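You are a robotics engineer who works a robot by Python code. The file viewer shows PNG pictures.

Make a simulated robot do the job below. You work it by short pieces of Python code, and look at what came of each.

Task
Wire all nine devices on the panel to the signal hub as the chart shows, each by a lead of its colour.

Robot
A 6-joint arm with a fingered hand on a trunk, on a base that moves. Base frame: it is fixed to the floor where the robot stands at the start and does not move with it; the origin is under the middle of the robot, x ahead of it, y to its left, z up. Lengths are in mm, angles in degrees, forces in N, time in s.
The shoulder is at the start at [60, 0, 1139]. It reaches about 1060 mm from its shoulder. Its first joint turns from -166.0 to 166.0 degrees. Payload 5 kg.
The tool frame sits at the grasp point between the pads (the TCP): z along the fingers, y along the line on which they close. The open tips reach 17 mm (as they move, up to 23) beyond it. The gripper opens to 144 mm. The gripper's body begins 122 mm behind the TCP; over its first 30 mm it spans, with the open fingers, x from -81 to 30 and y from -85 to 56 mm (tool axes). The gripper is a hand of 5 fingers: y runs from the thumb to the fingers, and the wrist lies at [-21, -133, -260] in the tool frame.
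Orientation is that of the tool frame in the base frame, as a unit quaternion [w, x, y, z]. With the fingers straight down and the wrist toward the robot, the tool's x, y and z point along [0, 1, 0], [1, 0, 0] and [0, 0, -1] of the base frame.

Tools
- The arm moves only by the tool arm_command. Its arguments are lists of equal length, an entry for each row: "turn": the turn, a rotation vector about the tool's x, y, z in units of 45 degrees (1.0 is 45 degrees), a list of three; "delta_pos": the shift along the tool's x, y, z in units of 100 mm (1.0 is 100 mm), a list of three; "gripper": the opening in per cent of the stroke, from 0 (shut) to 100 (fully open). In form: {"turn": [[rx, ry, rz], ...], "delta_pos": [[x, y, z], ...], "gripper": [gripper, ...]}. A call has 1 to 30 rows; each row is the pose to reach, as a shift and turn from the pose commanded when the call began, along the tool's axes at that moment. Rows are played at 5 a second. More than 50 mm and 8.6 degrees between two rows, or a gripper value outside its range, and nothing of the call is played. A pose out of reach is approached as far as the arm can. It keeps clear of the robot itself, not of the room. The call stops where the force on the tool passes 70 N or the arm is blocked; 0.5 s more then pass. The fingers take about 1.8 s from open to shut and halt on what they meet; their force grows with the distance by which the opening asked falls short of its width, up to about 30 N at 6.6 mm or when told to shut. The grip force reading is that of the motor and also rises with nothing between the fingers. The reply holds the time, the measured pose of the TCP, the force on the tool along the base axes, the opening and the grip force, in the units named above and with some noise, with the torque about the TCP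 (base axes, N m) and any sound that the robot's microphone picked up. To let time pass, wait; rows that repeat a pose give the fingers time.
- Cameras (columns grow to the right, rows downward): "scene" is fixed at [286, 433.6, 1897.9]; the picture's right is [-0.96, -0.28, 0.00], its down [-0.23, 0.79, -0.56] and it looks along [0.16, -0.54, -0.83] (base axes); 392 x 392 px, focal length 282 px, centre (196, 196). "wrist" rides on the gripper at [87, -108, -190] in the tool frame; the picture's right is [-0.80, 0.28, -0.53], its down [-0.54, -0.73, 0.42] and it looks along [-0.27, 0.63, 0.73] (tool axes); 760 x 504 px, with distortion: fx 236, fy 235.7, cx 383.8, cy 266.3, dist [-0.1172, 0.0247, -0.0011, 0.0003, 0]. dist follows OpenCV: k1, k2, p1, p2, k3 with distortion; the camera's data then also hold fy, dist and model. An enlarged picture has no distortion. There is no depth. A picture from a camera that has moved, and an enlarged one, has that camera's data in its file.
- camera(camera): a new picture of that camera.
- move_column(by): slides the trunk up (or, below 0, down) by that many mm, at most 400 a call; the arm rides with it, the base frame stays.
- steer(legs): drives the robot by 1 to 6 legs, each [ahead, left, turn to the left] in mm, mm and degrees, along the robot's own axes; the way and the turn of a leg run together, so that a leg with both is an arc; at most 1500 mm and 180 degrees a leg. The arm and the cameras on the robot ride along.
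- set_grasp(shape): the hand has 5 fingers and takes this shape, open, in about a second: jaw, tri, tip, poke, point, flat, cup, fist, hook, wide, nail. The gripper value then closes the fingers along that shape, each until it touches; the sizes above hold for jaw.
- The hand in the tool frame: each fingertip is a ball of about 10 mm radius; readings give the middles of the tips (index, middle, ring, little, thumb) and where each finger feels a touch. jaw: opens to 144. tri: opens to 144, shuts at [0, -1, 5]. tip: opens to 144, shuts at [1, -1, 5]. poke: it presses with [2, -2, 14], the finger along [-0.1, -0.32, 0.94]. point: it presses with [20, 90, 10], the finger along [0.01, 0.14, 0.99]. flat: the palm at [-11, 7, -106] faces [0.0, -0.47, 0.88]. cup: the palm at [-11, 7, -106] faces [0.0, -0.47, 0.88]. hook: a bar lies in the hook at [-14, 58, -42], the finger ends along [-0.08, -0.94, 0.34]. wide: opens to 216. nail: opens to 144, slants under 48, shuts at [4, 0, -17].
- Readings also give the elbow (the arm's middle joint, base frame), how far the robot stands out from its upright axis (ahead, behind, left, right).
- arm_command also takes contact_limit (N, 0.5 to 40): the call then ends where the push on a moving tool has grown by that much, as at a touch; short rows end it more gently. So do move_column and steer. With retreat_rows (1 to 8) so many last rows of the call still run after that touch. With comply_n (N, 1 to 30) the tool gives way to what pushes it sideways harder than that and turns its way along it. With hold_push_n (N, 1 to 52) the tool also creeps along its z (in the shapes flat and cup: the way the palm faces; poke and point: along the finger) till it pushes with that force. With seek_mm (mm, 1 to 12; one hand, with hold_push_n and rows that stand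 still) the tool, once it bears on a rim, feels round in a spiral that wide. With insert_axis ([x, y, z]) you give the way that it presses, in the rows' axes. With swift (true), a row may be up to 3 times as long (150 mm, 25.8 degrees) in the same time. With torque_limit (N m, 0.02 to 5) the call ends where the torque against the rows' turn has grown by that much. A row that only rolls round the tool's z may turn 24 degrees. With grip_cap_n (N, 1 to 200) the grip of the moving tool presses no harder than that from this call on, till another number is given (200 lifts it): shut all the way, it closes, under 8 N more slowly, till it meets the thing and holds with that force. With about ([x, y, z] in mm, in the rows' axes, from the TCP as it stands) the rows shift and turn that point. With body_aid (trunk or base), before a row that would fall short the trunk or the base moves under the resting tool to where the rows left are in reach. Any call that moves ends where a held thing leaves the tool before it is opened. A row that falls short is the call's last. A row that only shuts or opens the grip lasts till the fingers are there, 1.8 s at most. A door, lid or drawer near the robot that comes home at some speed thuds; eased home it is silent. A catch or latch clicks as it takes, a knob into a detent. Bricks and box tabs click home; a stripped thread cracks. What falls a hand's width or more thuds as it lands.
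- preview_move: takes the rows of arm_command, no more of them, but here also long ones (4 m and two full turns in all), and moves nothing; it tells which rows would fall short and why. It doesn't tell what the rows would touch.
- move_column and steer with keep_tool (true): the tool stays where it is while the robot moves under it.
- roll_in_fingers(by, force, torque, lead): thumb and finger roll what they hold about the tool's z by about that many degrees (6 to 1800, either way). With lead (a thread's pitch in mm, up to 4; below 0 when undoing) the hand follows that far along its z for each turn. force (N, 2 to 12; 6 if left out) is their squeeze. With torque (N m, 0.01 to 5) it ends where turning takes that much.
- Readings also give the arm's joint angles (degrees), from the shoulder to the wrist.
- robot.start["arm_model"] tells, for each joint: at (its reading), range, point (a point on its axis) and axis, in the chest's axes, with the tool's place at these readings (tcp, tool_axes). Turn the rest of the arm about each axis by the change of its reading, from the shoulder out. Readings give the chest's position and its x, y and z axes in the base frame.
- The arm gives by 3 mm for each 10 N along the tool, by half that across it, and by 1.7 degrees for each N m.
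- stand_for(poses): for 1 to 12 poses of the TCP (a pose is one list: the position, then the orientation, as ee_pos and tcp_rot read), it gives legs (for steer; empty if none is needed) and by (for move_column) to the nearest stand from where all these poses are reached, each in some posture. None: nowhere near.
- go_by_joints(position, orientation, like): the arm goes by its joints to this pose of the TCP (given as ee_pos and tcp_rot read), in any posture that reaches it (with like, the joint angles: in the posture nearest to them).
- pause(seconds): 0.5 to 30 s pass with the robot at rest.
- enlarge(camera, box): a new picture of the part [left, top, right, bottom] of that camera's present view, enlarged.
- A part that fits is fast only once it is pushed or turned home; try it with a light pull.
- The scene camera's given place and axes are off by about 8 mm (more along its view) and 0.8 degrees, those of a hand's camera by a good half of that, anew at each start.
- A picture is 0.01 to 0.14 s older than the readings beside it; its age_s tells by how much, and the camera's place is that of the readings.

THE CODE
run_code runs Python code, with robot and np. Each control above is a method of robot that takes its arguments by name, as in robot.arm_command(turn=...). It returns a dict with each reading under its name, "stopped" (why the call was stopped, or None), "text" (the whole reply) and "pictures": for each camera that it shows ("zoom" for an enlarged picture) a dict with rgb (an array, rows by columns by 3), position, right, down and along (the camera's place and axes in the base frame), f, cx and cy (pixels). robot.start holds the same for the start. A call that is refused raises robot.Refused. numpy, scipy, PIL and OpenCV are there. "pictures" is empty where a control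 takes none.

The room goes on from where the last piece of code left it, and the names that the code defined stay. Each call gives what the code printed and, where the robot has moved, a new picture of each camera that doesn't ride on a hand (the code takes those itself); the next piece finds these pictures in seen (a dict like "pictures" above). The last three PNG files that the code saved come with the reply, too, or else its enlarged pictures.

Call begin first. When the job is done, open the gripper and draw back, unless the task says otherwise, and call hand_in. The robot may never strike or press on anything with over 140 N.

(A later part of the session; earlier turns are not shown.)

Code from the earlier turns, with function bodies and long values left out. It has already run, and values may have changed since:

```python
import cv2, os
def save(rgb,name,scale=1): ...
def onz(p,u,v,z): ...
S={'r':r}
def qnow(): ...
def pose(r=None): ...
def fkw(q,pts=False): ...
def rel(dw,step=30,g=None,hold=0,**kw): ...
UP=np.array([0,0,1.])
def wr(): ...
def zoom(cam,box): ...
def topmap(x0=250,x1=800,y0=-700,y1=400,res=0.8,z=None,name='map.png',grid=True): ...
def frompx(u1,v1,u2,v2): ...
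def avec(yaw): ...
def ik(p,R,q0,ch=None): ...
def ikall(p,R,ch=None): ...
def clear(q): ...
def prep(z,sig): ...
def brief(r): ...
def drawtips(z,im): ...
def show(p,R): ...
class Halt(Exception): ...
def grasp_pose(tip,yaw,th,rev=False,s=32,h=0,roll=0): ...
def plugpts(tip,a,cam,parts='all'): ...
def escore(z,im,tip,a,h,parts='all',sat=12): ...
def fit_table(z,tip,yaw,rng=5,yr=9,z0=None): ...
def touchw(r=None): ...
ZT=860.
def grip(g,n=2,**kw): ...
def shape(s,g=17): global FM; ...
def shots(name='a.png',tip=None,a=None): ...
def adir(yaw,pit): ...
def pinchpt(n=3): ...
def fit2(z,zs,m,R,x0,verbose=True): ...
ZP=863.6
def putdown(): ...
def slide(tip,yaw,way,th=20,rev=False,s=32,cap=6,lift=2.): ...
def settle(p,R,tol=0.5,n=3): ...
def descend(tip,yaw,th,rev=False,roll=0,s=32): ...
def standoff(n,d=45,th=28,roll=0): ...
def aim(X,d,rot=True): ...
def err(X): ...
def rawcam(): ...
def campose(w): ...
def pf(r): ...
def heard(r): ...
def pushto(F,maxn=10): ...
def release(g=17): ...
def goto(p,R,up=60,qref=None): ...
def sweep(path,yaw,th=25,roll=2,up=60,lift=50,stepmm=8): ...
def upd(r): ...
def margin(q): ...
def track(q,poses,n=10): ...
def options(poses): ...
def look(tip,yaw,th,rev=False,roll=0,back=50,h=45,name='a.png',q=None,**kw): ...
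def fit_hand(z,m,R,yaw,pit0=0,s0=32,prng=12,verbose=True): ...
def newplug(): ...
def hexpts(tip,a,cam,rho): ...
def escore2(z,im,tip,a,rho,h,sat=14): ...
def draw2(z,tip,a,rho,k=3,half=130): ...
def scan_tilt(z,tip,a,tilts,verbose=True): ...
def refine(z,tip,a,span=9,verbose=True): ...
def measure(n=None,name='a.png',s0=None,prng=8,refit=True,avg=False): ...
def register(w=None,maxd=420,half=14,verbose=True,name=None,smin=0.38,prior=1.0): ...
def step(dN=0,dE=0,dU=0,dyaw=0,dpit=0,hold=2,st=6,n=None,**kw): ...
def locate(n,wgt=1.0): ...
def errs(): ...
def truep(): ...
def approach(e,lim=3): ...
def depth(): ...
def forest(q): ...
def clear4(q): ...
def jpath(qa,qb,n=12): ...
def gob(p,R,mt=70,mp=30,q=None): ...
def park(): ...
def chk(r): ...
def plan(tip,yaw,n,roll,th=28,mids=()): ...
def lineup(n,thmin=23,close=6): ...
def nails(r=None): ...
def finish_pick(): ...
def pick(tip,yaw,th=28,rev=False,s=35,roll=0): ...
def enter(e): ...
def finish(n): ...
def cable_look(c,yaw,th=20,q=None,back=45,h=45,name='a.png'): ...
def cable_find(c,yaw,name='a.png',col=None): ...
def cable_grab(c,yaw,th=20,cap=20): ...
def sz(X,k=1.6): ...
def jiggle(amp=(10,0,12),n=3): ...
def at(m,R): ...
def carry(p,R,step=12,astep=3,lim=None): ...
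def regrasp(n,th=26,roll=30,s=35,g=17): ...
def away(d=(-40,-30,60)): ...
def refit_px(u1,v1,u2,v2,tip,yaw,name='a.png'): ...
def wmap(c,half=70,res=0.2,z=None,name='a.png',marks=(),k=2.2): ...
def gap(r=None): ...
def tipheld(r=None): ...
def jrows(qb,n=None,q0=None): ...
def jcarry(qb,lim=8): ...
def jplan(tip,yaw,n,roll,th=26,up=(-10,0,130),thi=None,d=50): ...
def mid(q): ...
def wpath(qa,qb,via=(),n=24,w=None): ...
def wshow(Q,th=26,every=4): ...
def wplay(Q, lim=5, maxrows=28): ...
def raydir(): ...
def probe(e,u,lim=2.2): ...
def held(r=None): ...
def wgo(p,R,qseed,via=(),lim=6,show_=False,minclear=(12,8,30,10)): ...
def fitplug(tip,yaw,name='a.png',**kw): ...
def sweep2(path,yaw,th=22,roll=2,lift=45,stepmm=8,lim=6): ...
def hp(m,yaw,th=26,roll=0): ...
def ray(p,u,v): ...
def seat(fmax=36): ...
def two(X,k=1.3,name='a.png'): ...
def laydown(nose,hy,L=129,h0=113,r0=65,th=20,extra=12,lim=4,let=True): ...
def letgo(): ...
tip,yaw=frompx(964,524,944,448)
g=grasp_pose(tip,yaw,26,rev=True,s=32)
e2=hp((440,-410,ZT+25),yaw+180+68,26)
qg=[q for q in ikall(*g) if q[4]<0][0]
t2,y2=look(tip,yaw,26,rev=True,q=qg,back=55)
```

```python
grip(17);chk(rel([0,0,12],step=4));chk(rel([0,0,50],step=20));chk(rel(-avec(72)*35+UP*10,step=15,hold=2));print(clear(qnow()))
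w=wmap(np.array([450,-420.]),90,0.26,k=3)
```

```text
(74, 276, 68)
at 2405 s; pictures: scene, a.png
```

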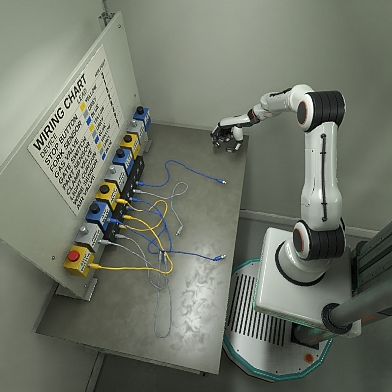

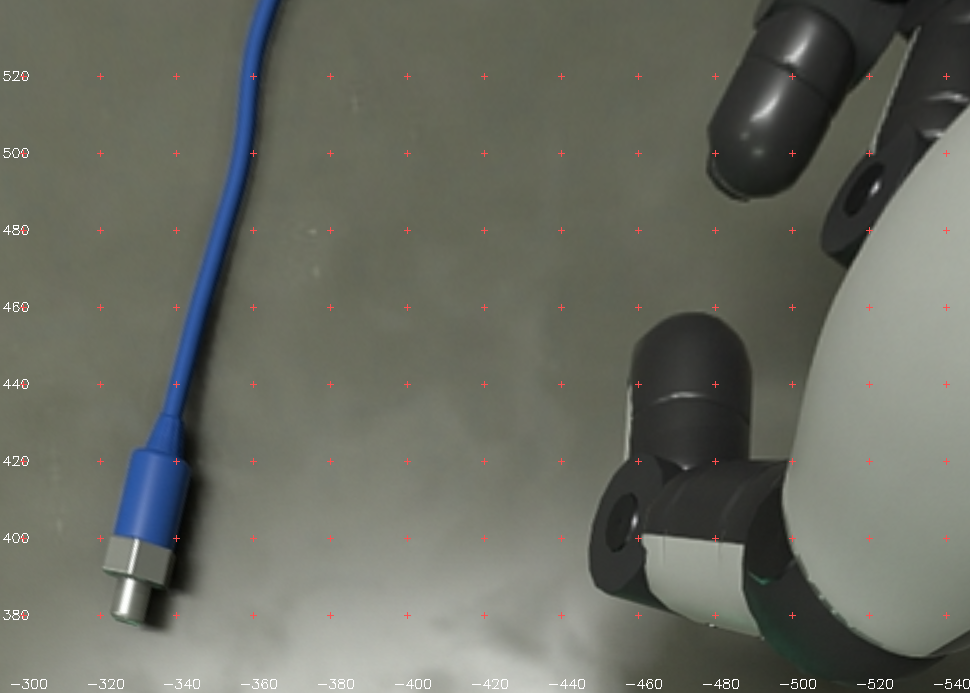

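```python
tip=np.array([378.5,-327,ZP]);yaw=167
g=grasp_pose(tip,yaw,26,s=36);so=standoff('air',52,24,0);via=[(450,-340,1090),(540,-400,1130),(620,-435,1090)]
for q0 in ikall(*g):
    qa=ik(g[0]+np.array([10,0,120]),g[1],q0)[0]
    for qb in ikall(*so):
        print('from',np.round(q0),clear4(q0),'to',np.round(qb))
        if np.abs(qa-qb).max()<280: Q=wpath(qa,qb,via,n=24);wshow(Q,26,4)
```

```text
from [  47.   57.   70. -125. -115.   97.] (0, 196, 107, 124) to [ 32.  28.  91. 147. -30. -80.]
[  47   48   68 -114 -131  111] [ 424 -335  991] yaw 167 pitch 0 roll 0 (120, 196, 106, 167) 33
[  70   34  103  -71 -114   79] [ 440 -338 1052] yaw 106 pitch -19 roll -42 (151, 273, 112, 243) 44
[ 67  16 139 -27 -97  47] [ 469 -353 1099] yaw 55 pitch -16 roll -58 (186, 266, 246, 254) 8
[ 44  10 142  16 -80  15] [ 519 -386 1121] yaw 26 pitch -22 roll -57 (208, 221, 239, 227) 5
[ 27  13 128  60 -63 -16] [ 570 -413 1115] yaw 9 pitch -24 roll -47 (209, 173, 217, 187) 19
[ 25  21 104 103 -47 -48] [ 623 -435 1088] yaw 3 pitch -18 roll -25 (201, 122, 174, 228) 43
[ 32  28  91 147 -30 -80] [ 675 -438 1051] yaw 4 pitch -1 roll 0 (181, 76, 141, 216) 17
min [120  76  63 167] 3.486422113157971
from [  47.   57.   70. -125. -115.   97.] (0, 196, 107, 124) to [ 32.  28.  91. -48.  30.  85.]
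[  47   48   68 -114 -131  111] [ 424 -335  991] yaw 167 pitch 0 roll 0 (120, 196, 106, 167) 33
[  59   31   89 -103 -104  106] [ 440 -338 1052] yaw 125 pitch -10 roll -9 (180, 231, 101, 234) 58
[ 64  16 108 -92 -77 102] [ 469 -353 1099] yaw 89 pitch -11 roll -18 (218, 239, 172, 269) 39
[ 59   9 117 -81 -51  98] [ 519 -386 1121] yaw 62 pitch -7 roll -22 (236, 216, 173, 284) 30
[ 49   9 117 -70 -24  94] [ 570 -413 1115] yaw 41 pitch -3 roll -20 (233, 161, 157, 263) 30
[ 40  17 108 -59   3  89] [ 623 -435 1088] yaw 22 pitch -1 roll -12 (213, 120, 150, 240) 39
[ 32  28  91 -48  30  85] [ 675 -438 1051] yaw 4 pitch -1 roll 0 (181, 76, 141, 215) 56
min [120  76  88 167] 29.268335058681714
from [  47.   57.   70.  -21.  115. -159.] (0, 196, 107, 124) to [ 32.  28.  91. 147. -30. -80.]
[  47   48   68  -29  131 -165] [ 424 -335  991] yaw 166 pitch 0 roll 0 (120, 196, 106, 167) 7
[  53   29   86    0  104 -151] [ 440 -338 1052] yaw 147 pitch -20 roll 0 (182, 214, 129, 228) 21
[  58   14  103   29   78 -137] [ 469 -353 1099] yaw 115 pitch -32 roll -8 (227, 226, 181, 262) 35
[  56    8  112   59   51 -122] [ 519 -386 1121] yaw 80 pitch -31 roll -19 (240, 195, 201, 284) 35
[  48    9  114   88   24 -108] [ 570 -413 1115] yaw 52 pitch -19 roll -22 (231, 153, 165, 271) 33
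[ 39  17 107 117  -3 -94] [ 623 -435 1088] yaw 28 pitch -8 roll -15 (210, 114, 147, 242) 40
[ 32  28  91 147 -30 -80] [ 675 -438 1051] yaw 4 pitch -1 roll 0 (181, 76, 141, 216) 17
min [120  76 106 167] 7.079735937120091
from [  47.   57.   70.  -21.  115. -159.] (0, 196, 107, 124) to [ 32.  28.  91. -48.  30.  85.]
[  47   48   68  -29  131 -165] [ 424 -335  991] yaw 166 pitch 0 roll 0 (120, 196, 106, 167) 7
[  40   37   73  -33  114 -123] [ 440 -338 1052] yaw 149 pitch 1 roll 30 (171, 173, 183, 199) 49
[ 35  28  76 -36  97 -82] [ 469 -353 1099] yaw 126 pitch -16 roll 45 (210, 159, 239, 221) 67
[ 33  25  77 -39  80 -40] [ 519 -386 1121] yaw 95 pitch -38 roll 31 (240, 153, 190, 274) 70
[ 33  24  82 -42  63   2] [ 570 -413 1115] yaw 52 pitch -42 roll 11 (241, 122, 161, 279) 65
[ 32  25  87 -45  47  43] [ 623 -435 1088] yaw 21 pitch -25 roll -1 (217, 103, 151, 244) 60
[ 32  28  91 -48  30  85] [ 675 -438 1051] yaw 4 pitch -1 roll 0 (181, 76, 141, 215) 56
min [120  76 106 167] 7.079735937120091
at 2405 s; pictures: none, as the robot has not moved
```

```python
wgo(g[0]+UP*50-avec(yaw)*45,g[1],np.array([47,57,70,-125,-115,97.]),via=[(440,-420,990)],lim=None)
t2,y2=fitplug(tip,yaw)
if S['score']>0.55:
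    pick(t2,y2,26,s=36)
    g=grasp_pose(t2,y2,26,s=36);p,R=pose();carry(g[0]+np.array([10,0,120]),R,step=8,lim=3);brief(S['r'])
    qb=ik(*so,np.array([32,28,91,-48,30,85.]))[0]
    Q=wpath(qnow(),qb,via,n=24);print(np.min([clear4(q) for q in Q],0),min(margin(q) for q in Q))
    wplay(Q[:15],lim=3);brief(S['r']);two((560,-350,950),1.8,'b.png')
```

```text
q [  45.1   59.4   58.3 -114.7 -128.5  109.9]
fit [ 378.5 -327.   863.6] 167 -> [ 374.68 -327.18  863.6 ] 167.3 0.66 [  45.1   59.4   58.3 -114.7 -128.5  109.9]
STOPPED: stopped in row 12: the force on the tool changed by as much as was asked; the commanded po
tips above table 12.6 xy err [-1.33  2.1 ] touch [[-3.6, 16.1, -6.2], None, None, None, [-2.0, -14.4, -6.7]] [[413.4, -317.6, 859.9], [405.4, -347.1, 861.0]] [0.0, -0.4, 1.3]
down 12.4 2.83 [[-3.3, 15.1, -7.4], None, None, None, [-2.4, -17.9, -6.8]]
{'ee_pos': [404.8, -332.8, 854.9], 'contact_force': [-0.1, 0.1, 6.8], 'mean force': [0.34, -0.51, 2.66], 'gripper_width': 9.6, 'gripper_force': 6.0, 'touch': [[1.7, 8.0, -12.9], None, None, None, [0.1, -12.9, -12.7]]} tips [4.8, 13.8, -16.1] [3.7, -16.9, -19.2] []
{'ee_pos': [404.1, -334.3, 861.9], 'contact_force': [0.0, -0.2, -0.3], 'mean force': [0.05, -0.04, -0.26], 'gripper_width': 7.1, 'gripper_force': 14.0, 'touch': [[3.8, 5.4, -15.1], None, None, None, [3.1, -7.8, -15.5]]} tips [5.4, 11.8, -16.2] [2.6, -15.9, -18.6] []
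{'ee_pos': [416.3, -331.8, 975.2], 'contact_force': [-0.6, 0.0, -0.7], 'mean force': None, 'gripper_width': 6.3, 'gripper_force': 13.6, 'touch': [[3.2, 5.8, -15.3], None, None, None, [2.6, -8.0, -16.4]]} tips [4.0, 13.4, -16.4] [2.6, -15.9, -18.6] []
[123  76  91 166] 29.463089666609264
q [ 54.6   8.1 117.4 -76.3 -37.7  96.1]
{'ee_pos': [549.7, -403.3, 1109.0], 'contact_force': [0.2, 0.3, 0.4], 'mean force': None, 'gripper_width': 6.8, 'gripper_force': 13.5, 'touch': [[4.4, 4.5, -15.1], None, None, None, [1.7, -8.7, -15.4]]} tips [5.4, 11.9, -17.3] [2.5, -18.0, -17.4] []
at 2442 s; pictures: scene, a.png, b.png
```

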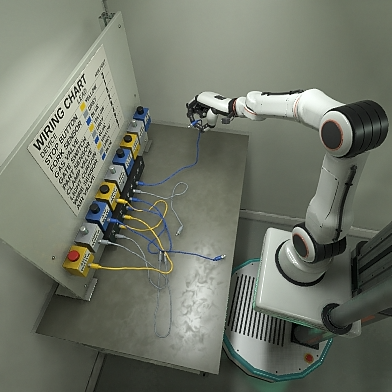

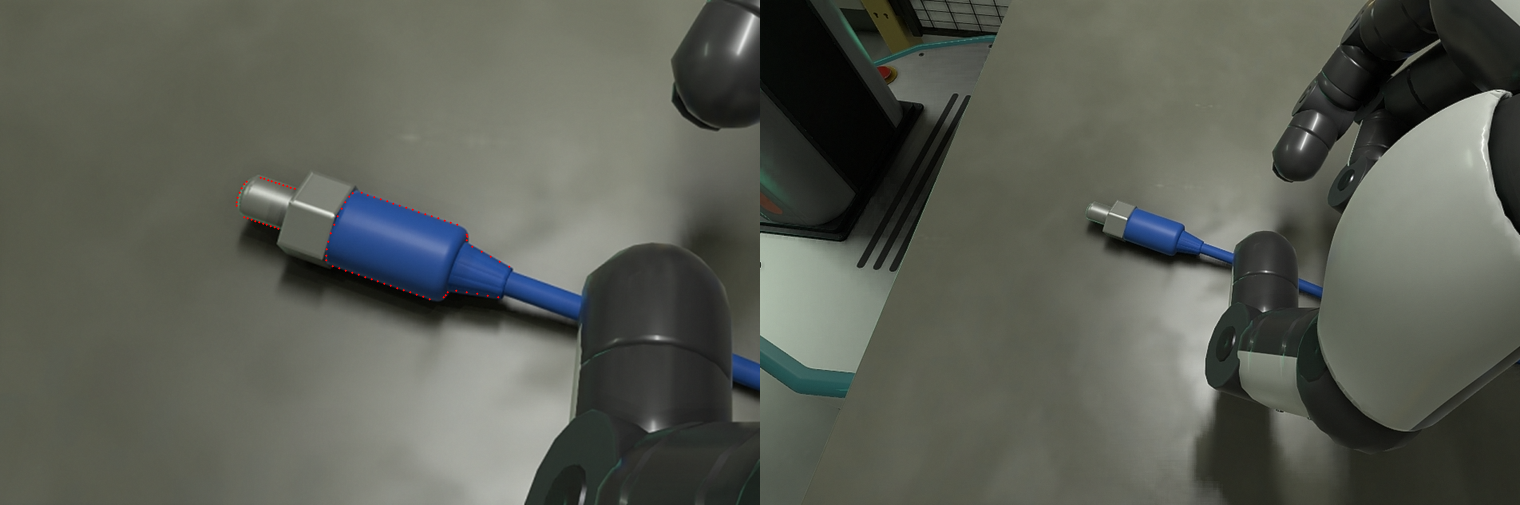

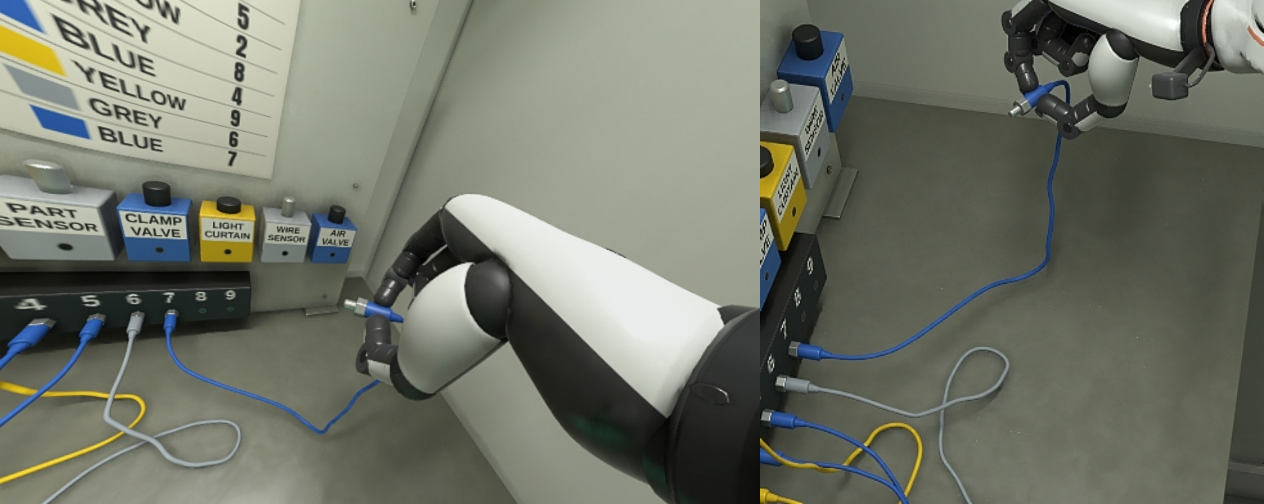

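```python
wplay(np.vstack([qnow()[None],Q[15:]]),lim=3);brief(S['r'])
e=lineup('air',thmin=13)
```

```text
q [ 32.6  28.2  91.3 -48.5  29.5  85.4]
{'ee_pos': [678.2, -439.8, 1034.7], 'contact_force': [0.1, -0.3, -0.6], 'mean force': None, 'gripper_width': 5.9, 'gripper_force': 13.5, 'touch': [[4.1, 5.2, -13.7], None, None, None, [3.0, -7.0, -14.3]]} tips [4.6, 11.2, -15.1] [4.4, -15.6, -18.2] []
tilt scan -9:0.40 -7:0.44 -4:0.46 -2:0.48 1:0.49 4:0.48 6:0.46
tip tool [33.47 -1.24  2.89] lean 23.1 skew -1.0 s 34.3 grip 5.9 13.8
register ['wire', 'air', 9] shift [ 0.48 -0.17  0.48] sd [0.32 0.28 0.19] res 0.03
tip-socket (in,right,up,yaw,pitch) [-53.64   1.37   0.57  -0.84   0.97]
register ['wire', 'air'] shift [ 0.31  0.23 -0.42] sd [0.39 0.38 0.36] res 0.01
rel change [-0.33 -0.04 -0.24]
tip-socket (in,right,up,yaw,pitch) [-27.84  -0.1    0.15  -0.36   1.06]
tilt scan -8:0.45 -5:0.44 -3:0.48 -0:0.53 3:0.51 5:0.50 8:0.48
tip tool [33.22 -2.14  3.07] lean 23.2 skew -2.1 s 34.1 grip 5.7 13.6
tip-socket (in,right,up,yaw,pitch) [-6.13 -0.9  -0.32 -1.49  0.84]
lean 23.9 (179, 28, 141)
at 2454 s; pictures: scene, a.png
```

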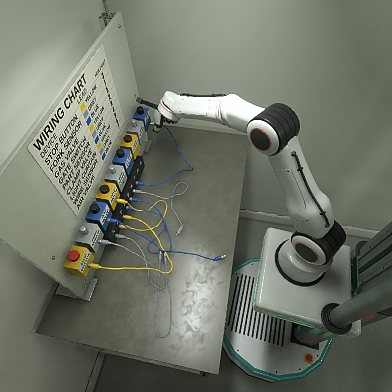

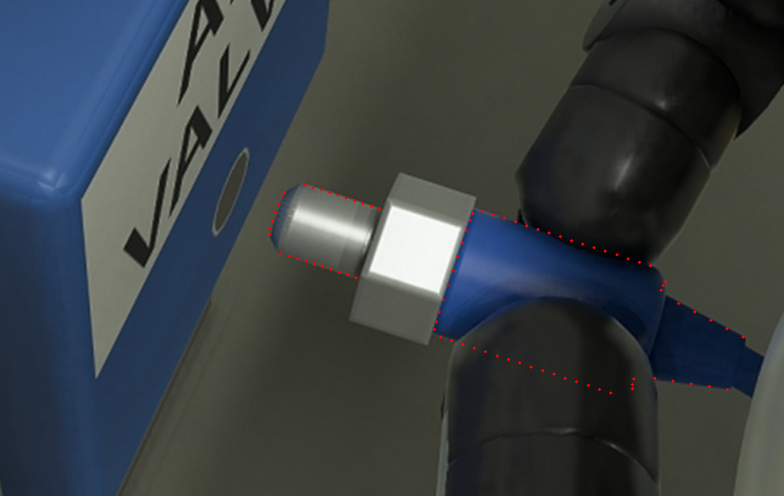

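```python
d=probe(e,0.7)
if d>2.2 and pf(S['r'])[0]<2.8: finish('air')
```

```text
STOPPED: stopped in row 16: the force on the tool changed by as much as was asked; the commanded po
depth 3.2 force [ 0.62  0.23 -0.59] 4.4 13.2
5.5:2(0,-1) 6.1:6(1,-1) 7.8:11(0,-0) 9.2:11(-0,1) 9.3:13(-2,1) 9.8:15(-3,1) 13.1:10(-2,0)['heard: snap'] 13.1:12(-1,0) 13.9:14(-0,1) 14.0:17(-1,2) 15.3:17(1,2) 15.6:20(-2,4) 15.3:22(-0,3)
pull [-2.66  3.53  0.49] depth 14.1 re-pushed 14.9 rest 13.9
done air {1, 2, 3, 4, 5, 6, 7, 'fork', 'air', 'gas', 'stop', 'gate'}
at 2493 s; pictures: scene, b.png
```

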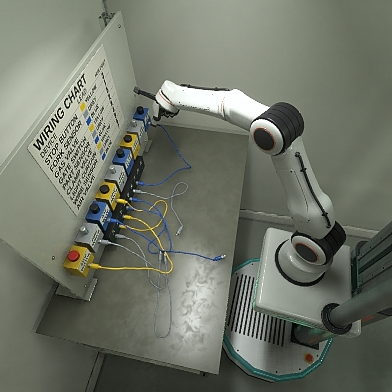

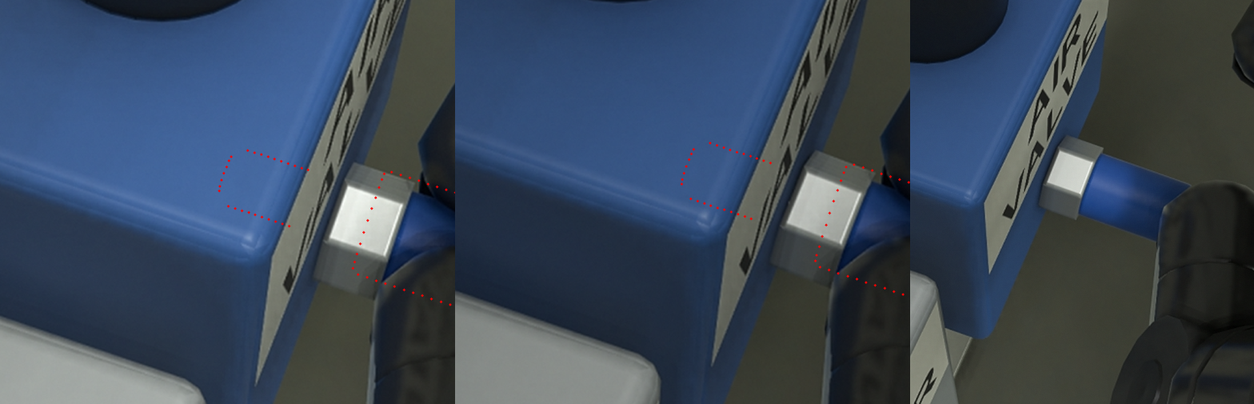

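```python
away((-50,0,70));topmap(230,800,-620,400,0.8)
```

```text
at 2500 s; pictures: scene, map.png
```

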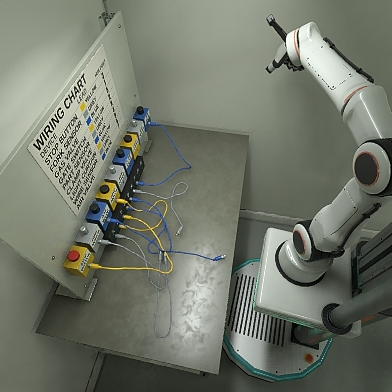

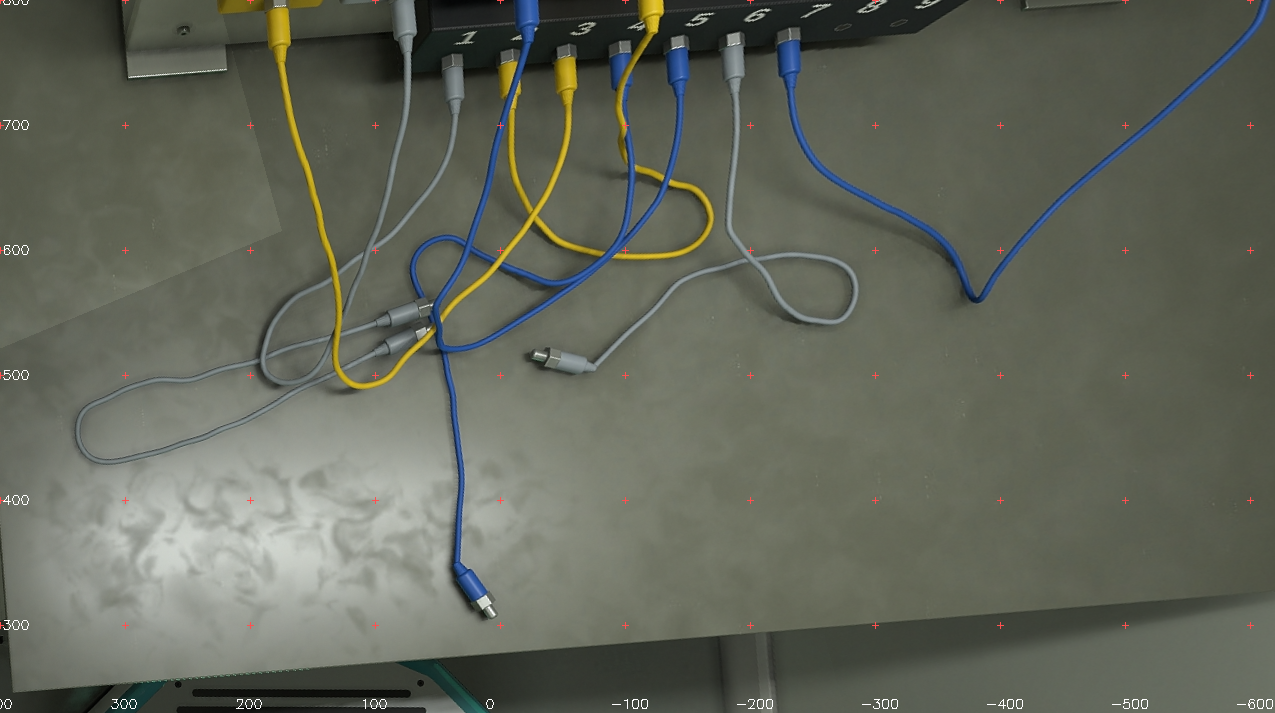

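```python
r=upd(robot.steer(legs=[[-180,0,0]]));print(r['robot x, y, heading'])
r=gob(*hp((380,120,1080),95,35));print(qnow())
upd(robot.pause(seconds=0.5));wa=wr()
chk(rel([0,-120,60],step=20,hold=2));wb=wr()
save(np.hstack([wa['rgb'],wb['rgb']]),'a.png'); print(wa['position'],wb['position'])
```

```text
[-179.9, 0.2, 0.0]
[  7.4   0.  128.8 -98.2 -43.9 136.9]
[ 281.18   78.01 1261.97] [ 279.99  -42.28 1321.88]
at 2509 s; pictures: scene, a.png
```

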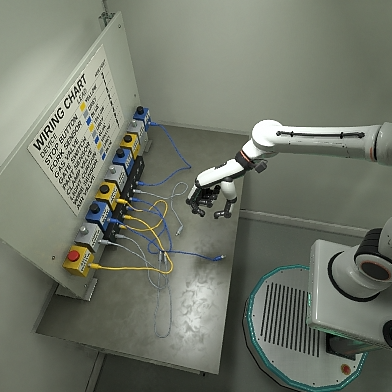

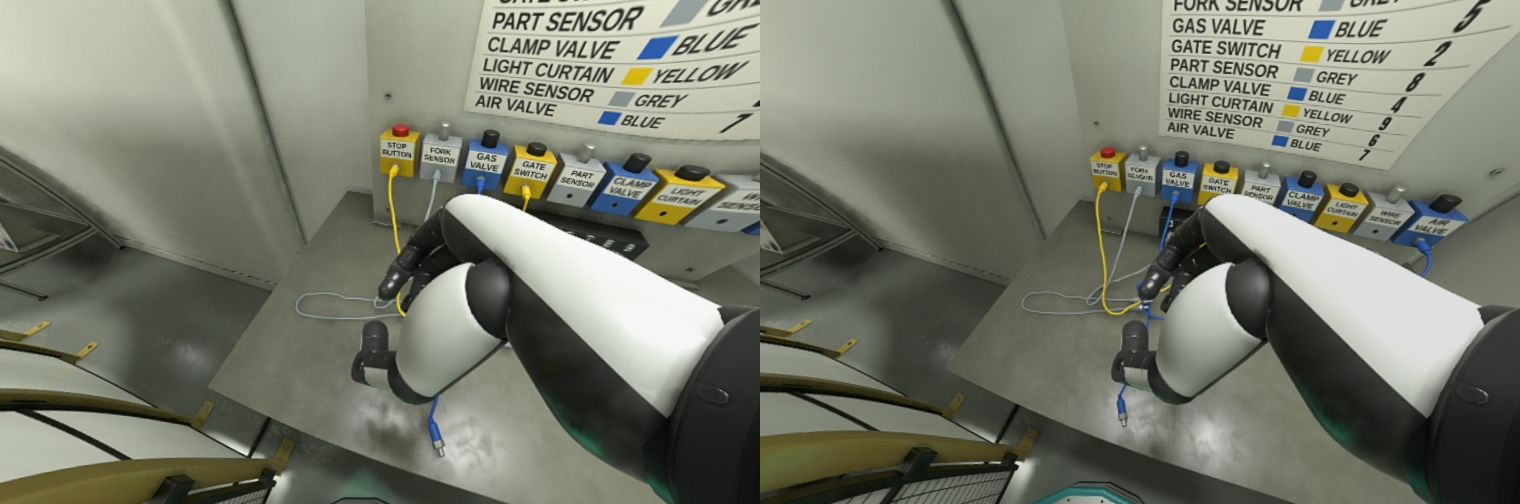

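```python
for u,v in [(287,443),(280,465),(208,403),(198,422),(93,343),(80,358),(45,323),(25,335)]: print((u,v),onz(wa,u,v,0).round())
print('table corner',onz(wa,208,386,ZT).round())
z=zoom('wrist',[0,300,330,504]);save(z['rgb'],'a.png')
```

```text
(287, 443) [149. 512.   0.]
(280, 465) [ 64. 493.   0.]
(208, 403) [118. 988.   0.]
(198, 422) [ 31. 969.   0.]
(93, 343) [  45. 1961.    0.]
(80, 358) [ -37. 1923.    0.]
(45, 323) [  10. 2425.   -0.]
(25, 335) [ -70. 2415.    0.]
table corner [249. 388. 860.]
at 2509 s; pictures: a.png
```

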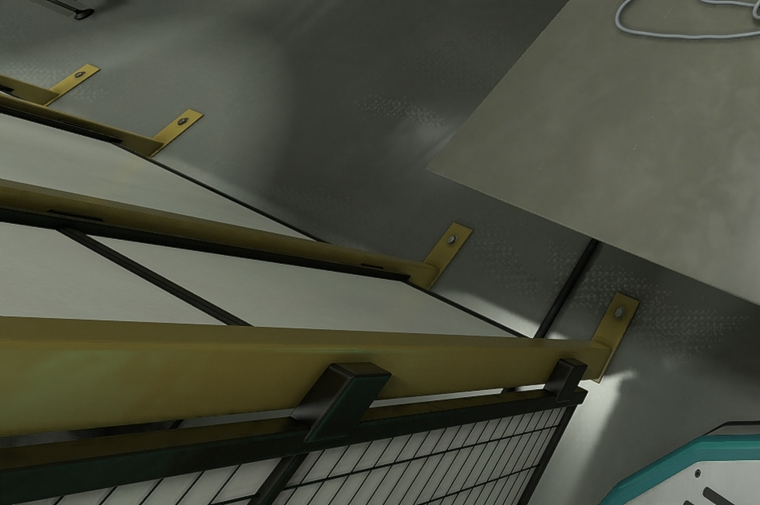

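```python
th=18;cb=np.array([457,338,ZP-3]);hy=0
g=grasp_pose(cb,hy,th,s=2)
way=[g,hp((340,400,900),10,th),hp((340,320,1080),10,th),hp((380,250,1240),5,22),hp((400,0,1260),0,22),hp((440,-200,1250),0,22)]
for qa in ikall(*g):
    qq=qa;print(np.round(qa),fkw(qa,True)[2].round().tolist())
    for a,b in zip(way[:-1],way[1:]):
        t=track(qq,[a,b]);print('   ',t);qq=ik(*b,t[5])[0]
```

```text
[-45.  55.  71. -65.  90. 132.] [[-117.0, 1.0, 967.0], [-117.0, 1.0, 1138.0], [106.0, 222.0, 1306.0], [197.0, 313.0, 1260.0], [357.0, 471.0, 1095.0], [374.0, 429.0, 1042.0]]
    (np.float64(0.0), 2, 35, 87, [3, 212, 826], array([-57.,  45.,  86., -64.,  87., 137.]))
    (np.float64(0.0), 3, 36, 88, [47, 329, 743], array([-52.,  21.,  95., -68.,  98., 120.]))
    (np.float64(0.0), 2, 50, 100, [225, 337, 695], array([-45.,  12.,  86., -78., 114., 102.]))
    (np.float64(0.0), 3, 45, 94, [371, 339, 601], array([-18.,  -4., 102., -71.,  94.,  95.]))
    (np.float64(0.0), 3, 44, 71, [379, 315, 398], array([  9.,  -0.,  99., -59.,  71.,  83.]))
at 2509 s; pictures: none, as the robot has not moved
```

```python
grip(13)
wgo(g[0]+UP*60-avec(hy)*45,g[1],np.array([-45,55,71,-65,90,132.]),via=[(370,260,1050)],lim=None,show_=True)
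c2,hy2=cable_find(cb,hy,name='b.png')
w=wmap(np.array([460,300.]),80,0.25,k=3,marks=[c2+avec(hy2+90)*19.4,c2-avec(hy2+90)*19.4])
```

```text
[  24    0  119 -104  -64  146] [ 382    1 1139] yaw 95 pitch 8 roll 0 (268, 292, 449, 188) 26
[ 16  -8 132 -99 -44 144] [ 380   51 1122] yaw 82 pitch 11 roll -1 (247, 294, 524, 184) 15
[  4 -12 139 -94 -24 143] [ 377  101 1105] yaw 73 pitch 12 roll -1 (229, 287, 600, 177) 8
[-10 -13 141 -89  -5 141] [ 375  150 1088] yaw 65 pitch 11 roll 0 (212, 290, 618, 165) 6
[-24  -9 139 -84  15 139] [ 373  200 1071] yaw 58 pitch 9 roll 1 (197, 293, 616, 158) 8
[-37  -1 133 -80  34 137] [ 370  250 1053] yaw 50 pitch 5 roll 1 (183, 297, 638, 151) 14
[-44  12 120 -75  54 135] [ 381  282 1016] yaw 36 pitch 0 roll 1 (145, 293, 694, 139) 27
[-48  29 102 -70  73 133] [396 310 973] yaw 19 pitch -5 roll 0 (103, 289, 760, 135) 39
[-48  45  80 -65  93 132] [410 338 931] yaw 0 pitch -7 roll 0 (60, 244, 811, 146) 40
min [ 60 244 449 135] 5.508049078846227
q [-47.8  45.1  80.3 -64.6  92.7 131.6]
cable [457.  336.6 860.6] 12.0 41.2
at 2519 s; pictures: scene, b.png, a.png
```

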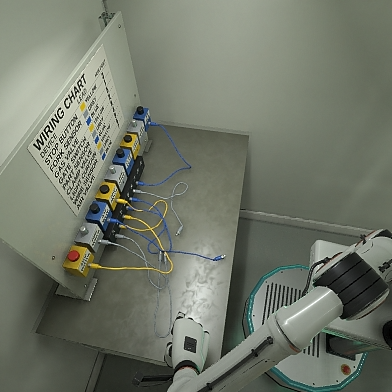

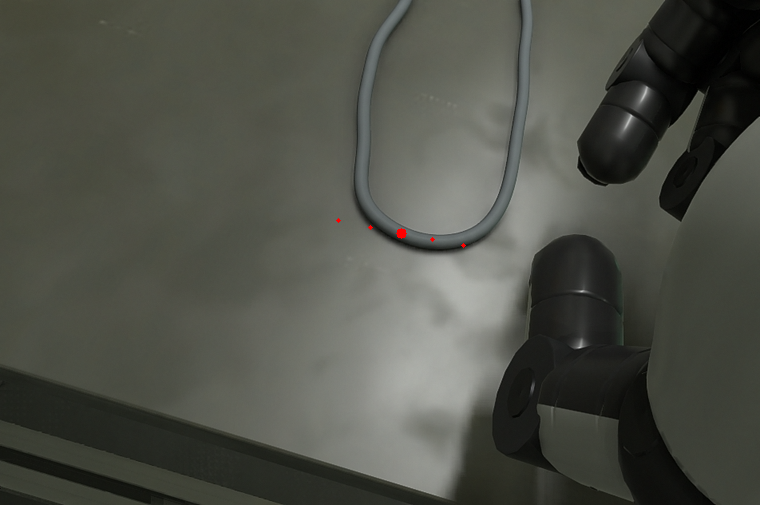

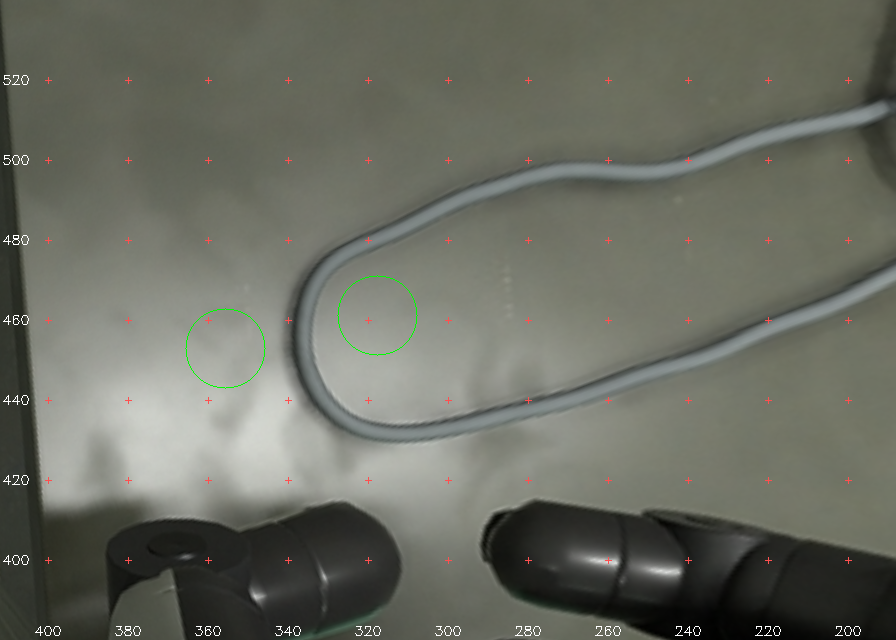

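```python
c2=np.array([454,336,ZP-3])
cable_grab(c2,8,th=th)
carry(*hp((400,385,885),10,th),step=7,lim=2.5);carry(*hp((335,415,900),10,th),step=7,lim=2.5);brief(S['r'])
save(np.hstack([wr()['rgb'],cv2.resize(sz(np.array([480,180,880.]),1.8),(504,504))]),'a.png')
```

```text
STOPPED: stopped in row 13: the force on the tool changed by as much as was asked; the commanded po
tips above table 12.4 xy err [-0.61 -1.83] touch [None, None, None, None, [-2.9, -11.5, -6.5]] [None, [447.2, 344.9, 860.6]] [-0.7, 0.5, 2.3]
{'ee_pos': [454.8, 336.0, 859.1], 'contact_force': [-0.4, 0.3, -0.5], 'mean force': None, 'gripper_width': 0.0, 'gripper_force': 8.6, 'touch': None} tips [5.6, 7.5, -14.4] [3.1, -11.3, -16.9] []
{'ee_pos': [336.6, 418.4, 883.5], 'contact_force': [0.3, -0.4, 0.4], 'mean force': None, 'gripper_width': 0.0, 'gripper_force': 9.3, 'touch': None} tips [5.7, 7.2, -15.1] [3.9, -10.8, -17.2] []
at 2539 s; pictures: scene, a.png
```

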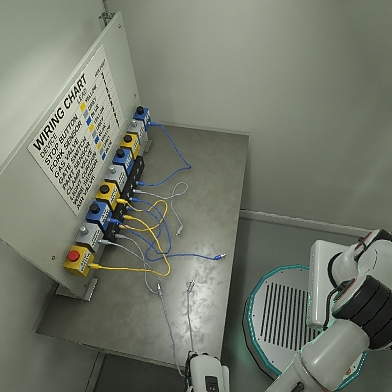

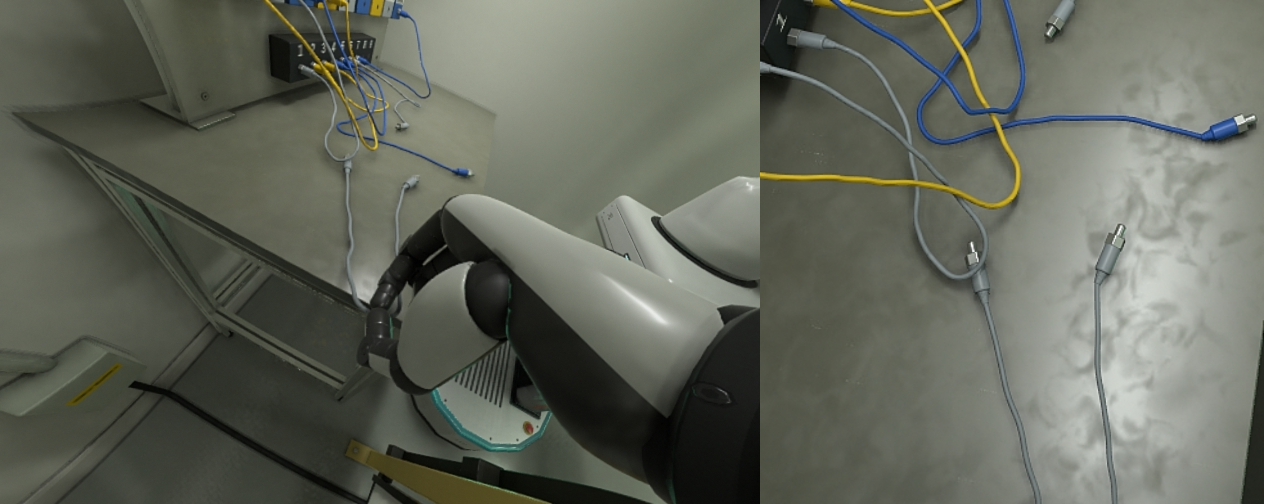

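```python
carry(*hp((290,450,915),10,th),step=7,lim=2.5);a=cv2.resize(sz(np.array([440,200,880.]),1.4),(504,504))
carry(*hp((320,380,1040),10,th),step=8,lim=2.5);carry(*hp((365,270,1170),8,20),step=8,lim=2.5);carry(*hp((380,230,1250),5,22),step=8,lim=2.5)
upd(robot.pause(seconds=1.5))
save(np.hstack([wr()['rgb'],a]),'a.png')
```

```text
NOTE: the forearm leant on something, up to 11 N
NOTE: the forearm leant on something, up to 20 N
at 2562 s; pictures: scene, a.png
```

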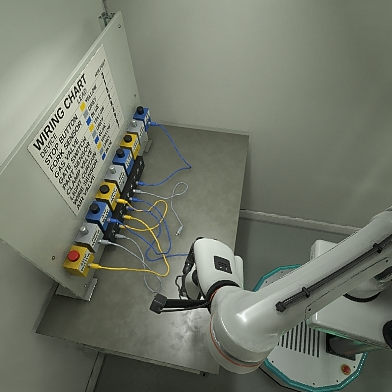

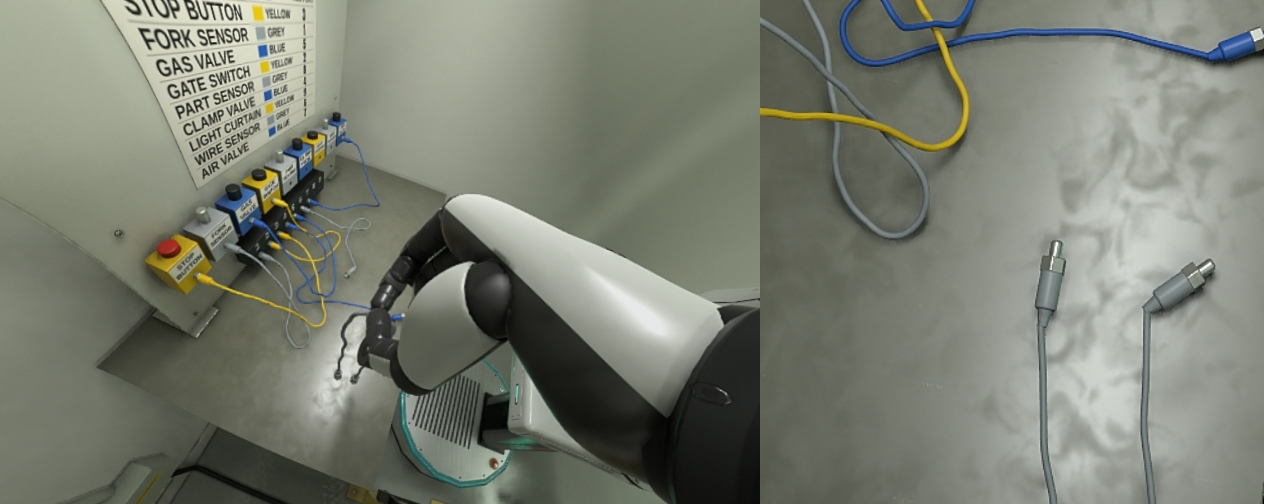

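```python
carry(*hp((400,0,1260),0,22),step=9,lim=2.5);carry(*hp((425,-190,1230),0,22),step=8,lim=2.5)
upd(robot.pause(seconds=3));print(qnow())
two((430,-200,930),1.2)
```

```text
[  7.3  -2.6 104.6 -59.6  68.7  87.1]
at 2587 s; pictures: scene, a.png
```

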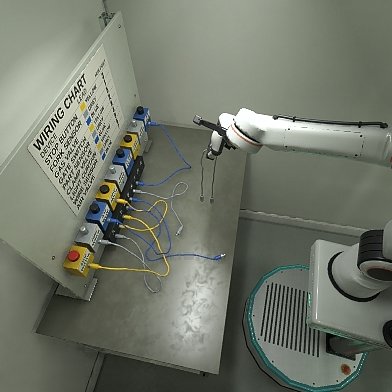

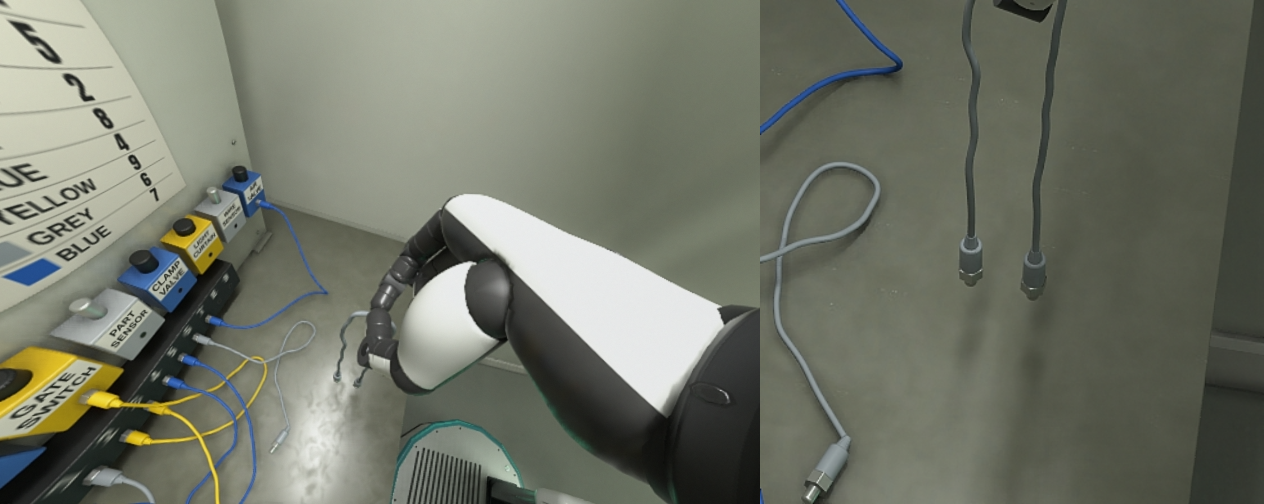

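```python
ims=[]
for m in [(430,-170,1185),(430,-205,1166),(432,-260,1150),(435,-330,1110)]:
    carry(*hp(m,0,22),step=6,lim=2.5);ims.append(cv2.resize(sz(np.array([430,-200,880.]),0.8),(400,400)))
save(np.hstack(ims),'a.png')
```

```text
at 2599 s; pictures: scene, a.png
```

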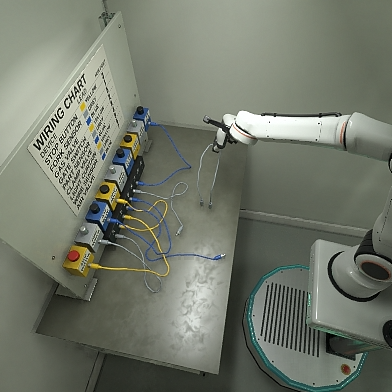

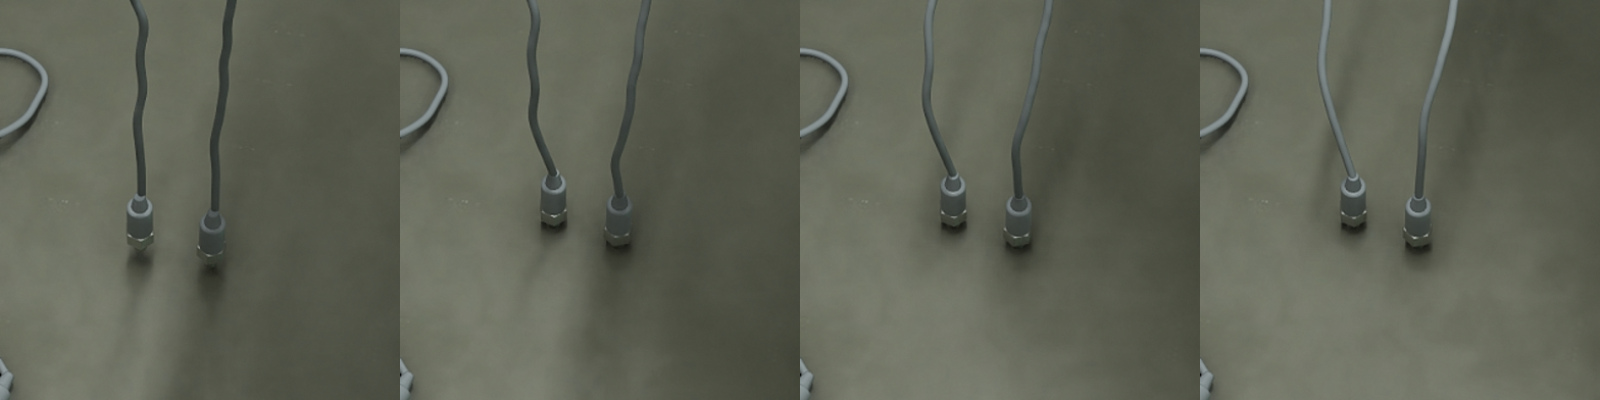

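```python
ims=[]
for m in [(438,-405,1085),(440,-455,1030),(442,-495,955),(444,-515,885)]:
    carry(*hp(m,0,22),step=6,lim=2.5);ims.append(cv2.resize(sz(np.array([430,-240,880.]),0.9),(400,400)))
save(np.hstack(ims),'a.png');print(qnow(),clear(qnow()))
```

```text
[ 40.1  43.8  91.6 -77.7  18.6 119.2] (14, 288, 85)
at 2614 s; pictures: scene, a.png
```

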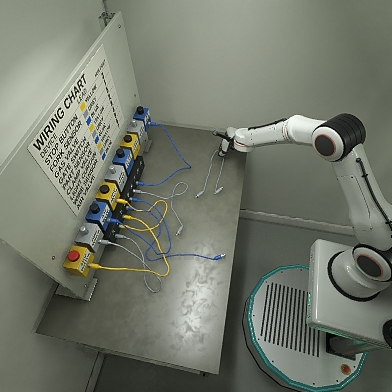

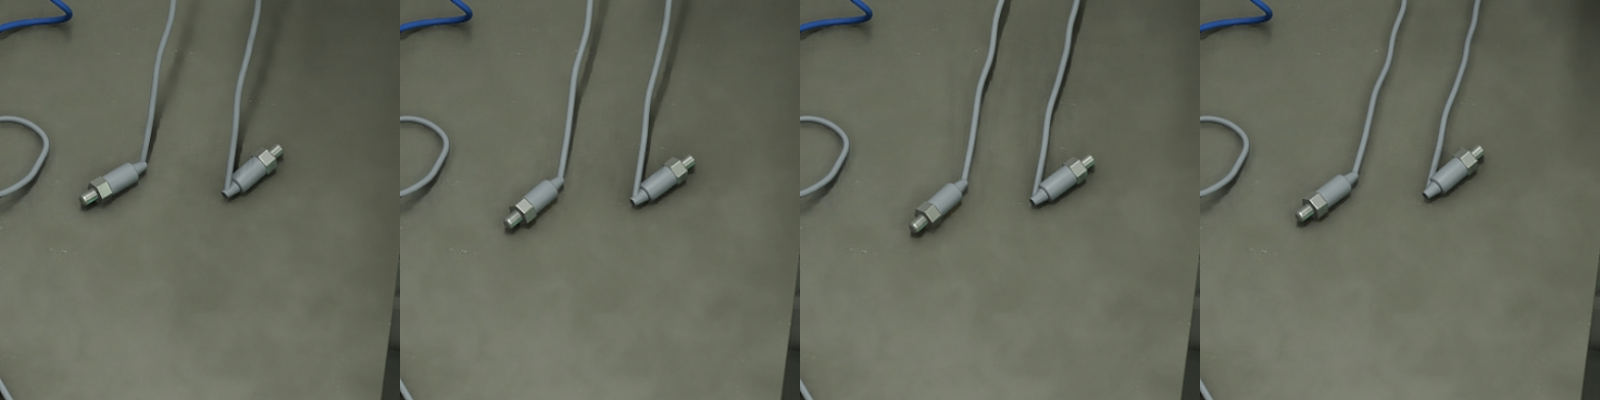

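```python
chk(rel([0,0,-8],step=4,contact_limit=3));letgo();chk(rel([0,30,50],step=20));
r=upd(robot.steer(legs=[[90,0,0]]));print(r['robot x, y, heading']);park();topmap(280,800,-620,100,0.62)
```

```text
[-88.2, 1.5, -0.0]
at 2627 s; pictures: scene, map.png
```

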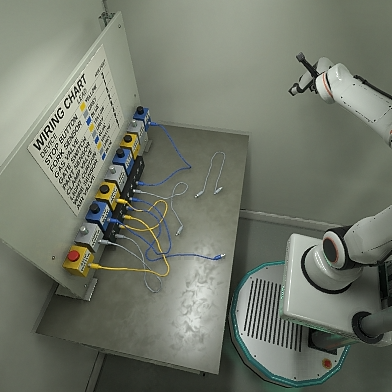

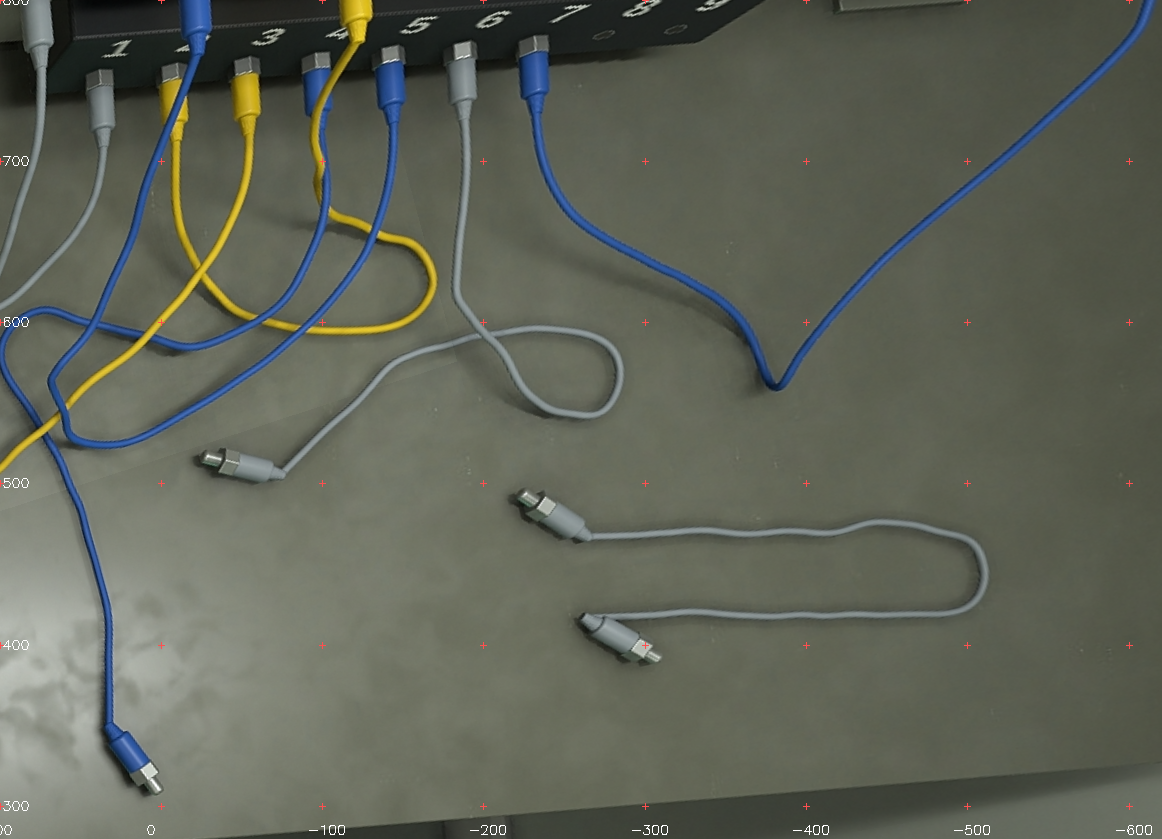

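```python
tip,yaw=frompx(201,456,284,475);print(tip,yaw);grip(17)
g=grasp_pose(tip,yaw,26,s=36);so=standoff('wire',52,24,8);via=[(480,-120,1110),(500,-230,1190),(600,-335,1130)]
for q0 in ikall(*g):
    qa=ik(g[0]+np.array([-10,-10,100]),g[1],q0)[0]
    for qb in ikall(*so):
        print('from',np.round(q0),clear4(q0),'to',np.round(qb))
        if np.abs(qa-qb).max()<240: Q=wpath(qa,qb,via,n=24);wshow(Q,26,4)
for roll in (0,8,15): print(roll,clear4(ik(*standoff('wire',-12,24,roll),np.array([20,40,70,-52,46,87.]))[0]))
```

```text
[517.41 -24.03 863.6 ] 77.10625595511787
from [ 22.  28. 127. -59. -33.  82.] (0, 161, 457, 9) to [ 25.  35.  78. -38.  43.  77.]
[ 24  13 128 -87 -32 111] [499 -69 971] yaw 77 pitch 0 roll 0 (100, 172, 448, 40) 19
[ 23  -4 136 -79 -19 105] [ 487 -100 1057] yaw 63 pitch -2 roll -9 (185, 200, 443, 100) 11
[ 23 -14 138 -71  -7  99] [ 485 -148 1130] yaw 49 pitch 0 roll -15 (252, 233, 413, 175) 9
[ 25 -13 130 -62   5  94] [ 498 -221 1183] yaw 34 pitch 2 roll -17 (304, 268, 357, 234) 17
[ 25   2 115 -54  18  88] [ 551 -284 1159] yaw 23 pitch 1 roll -9 (287, 226, 302, 197) 32
[ 25  18  97 -46  30  82] [ 610 -338 1119] yaw 12 pitch 0 roll -1 (249, 131, 245, 114) 50
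[ 25  35  78 -38  43  77] [ 669 -357 1051] yaw 4 pitch -1 roll 8 (178, 76, 217, 28) 69
min [100  76 217  28] 8.262249384155723
from [  22.   28.  127.  104.   33. -115.] (0, 161, 457, 9) to [ 25.  35.  78. -38.  43.  77.]
[ 24  13 128  77  32 -86] [499 -69 971] yaw 77 pitch 0 roll 0 (100, 172, 448, 40) 19
[ 28   2 128  58  34 -59] [ 487 -100 1057] yaw 68 pitch 2 roll 0 (186, 192, 431, 98) 19
[ 31  -5 124  39  36 -32] [ 485 -148 1130] yaw 56 pitch 3 roll 1 (259, 215, 389, 176) 23
[ 34  -4 114  19  37  -5] [ 498 -221 1183] yaw 42 pitch 3 roll 3 (312, 257, 327, 253) 33
[ 32   9 101   0  39  22] [ 551 -284 1159] yaw 29 pitch 1 roll 9 (286, 219, 273, 183) 46
[ 30  22  88 -19  41  50] [ 610 -338 1119] yaw 16 pitch 0 roll 10 (245, 129, 235, 105) 59
[ 25  35  78 -38  43  77] [ 669 -357 1051] yaw 4 pitch -1 roll 8 (178, 76, 217, 28) 69
min [100  76 217  28] 18.586559947337747
0 (181, 12, 223, 25)
8 (178, 12, 217, 19)
15 (176, 12, 208, 14)
at 2627 s; pictures: scene
```

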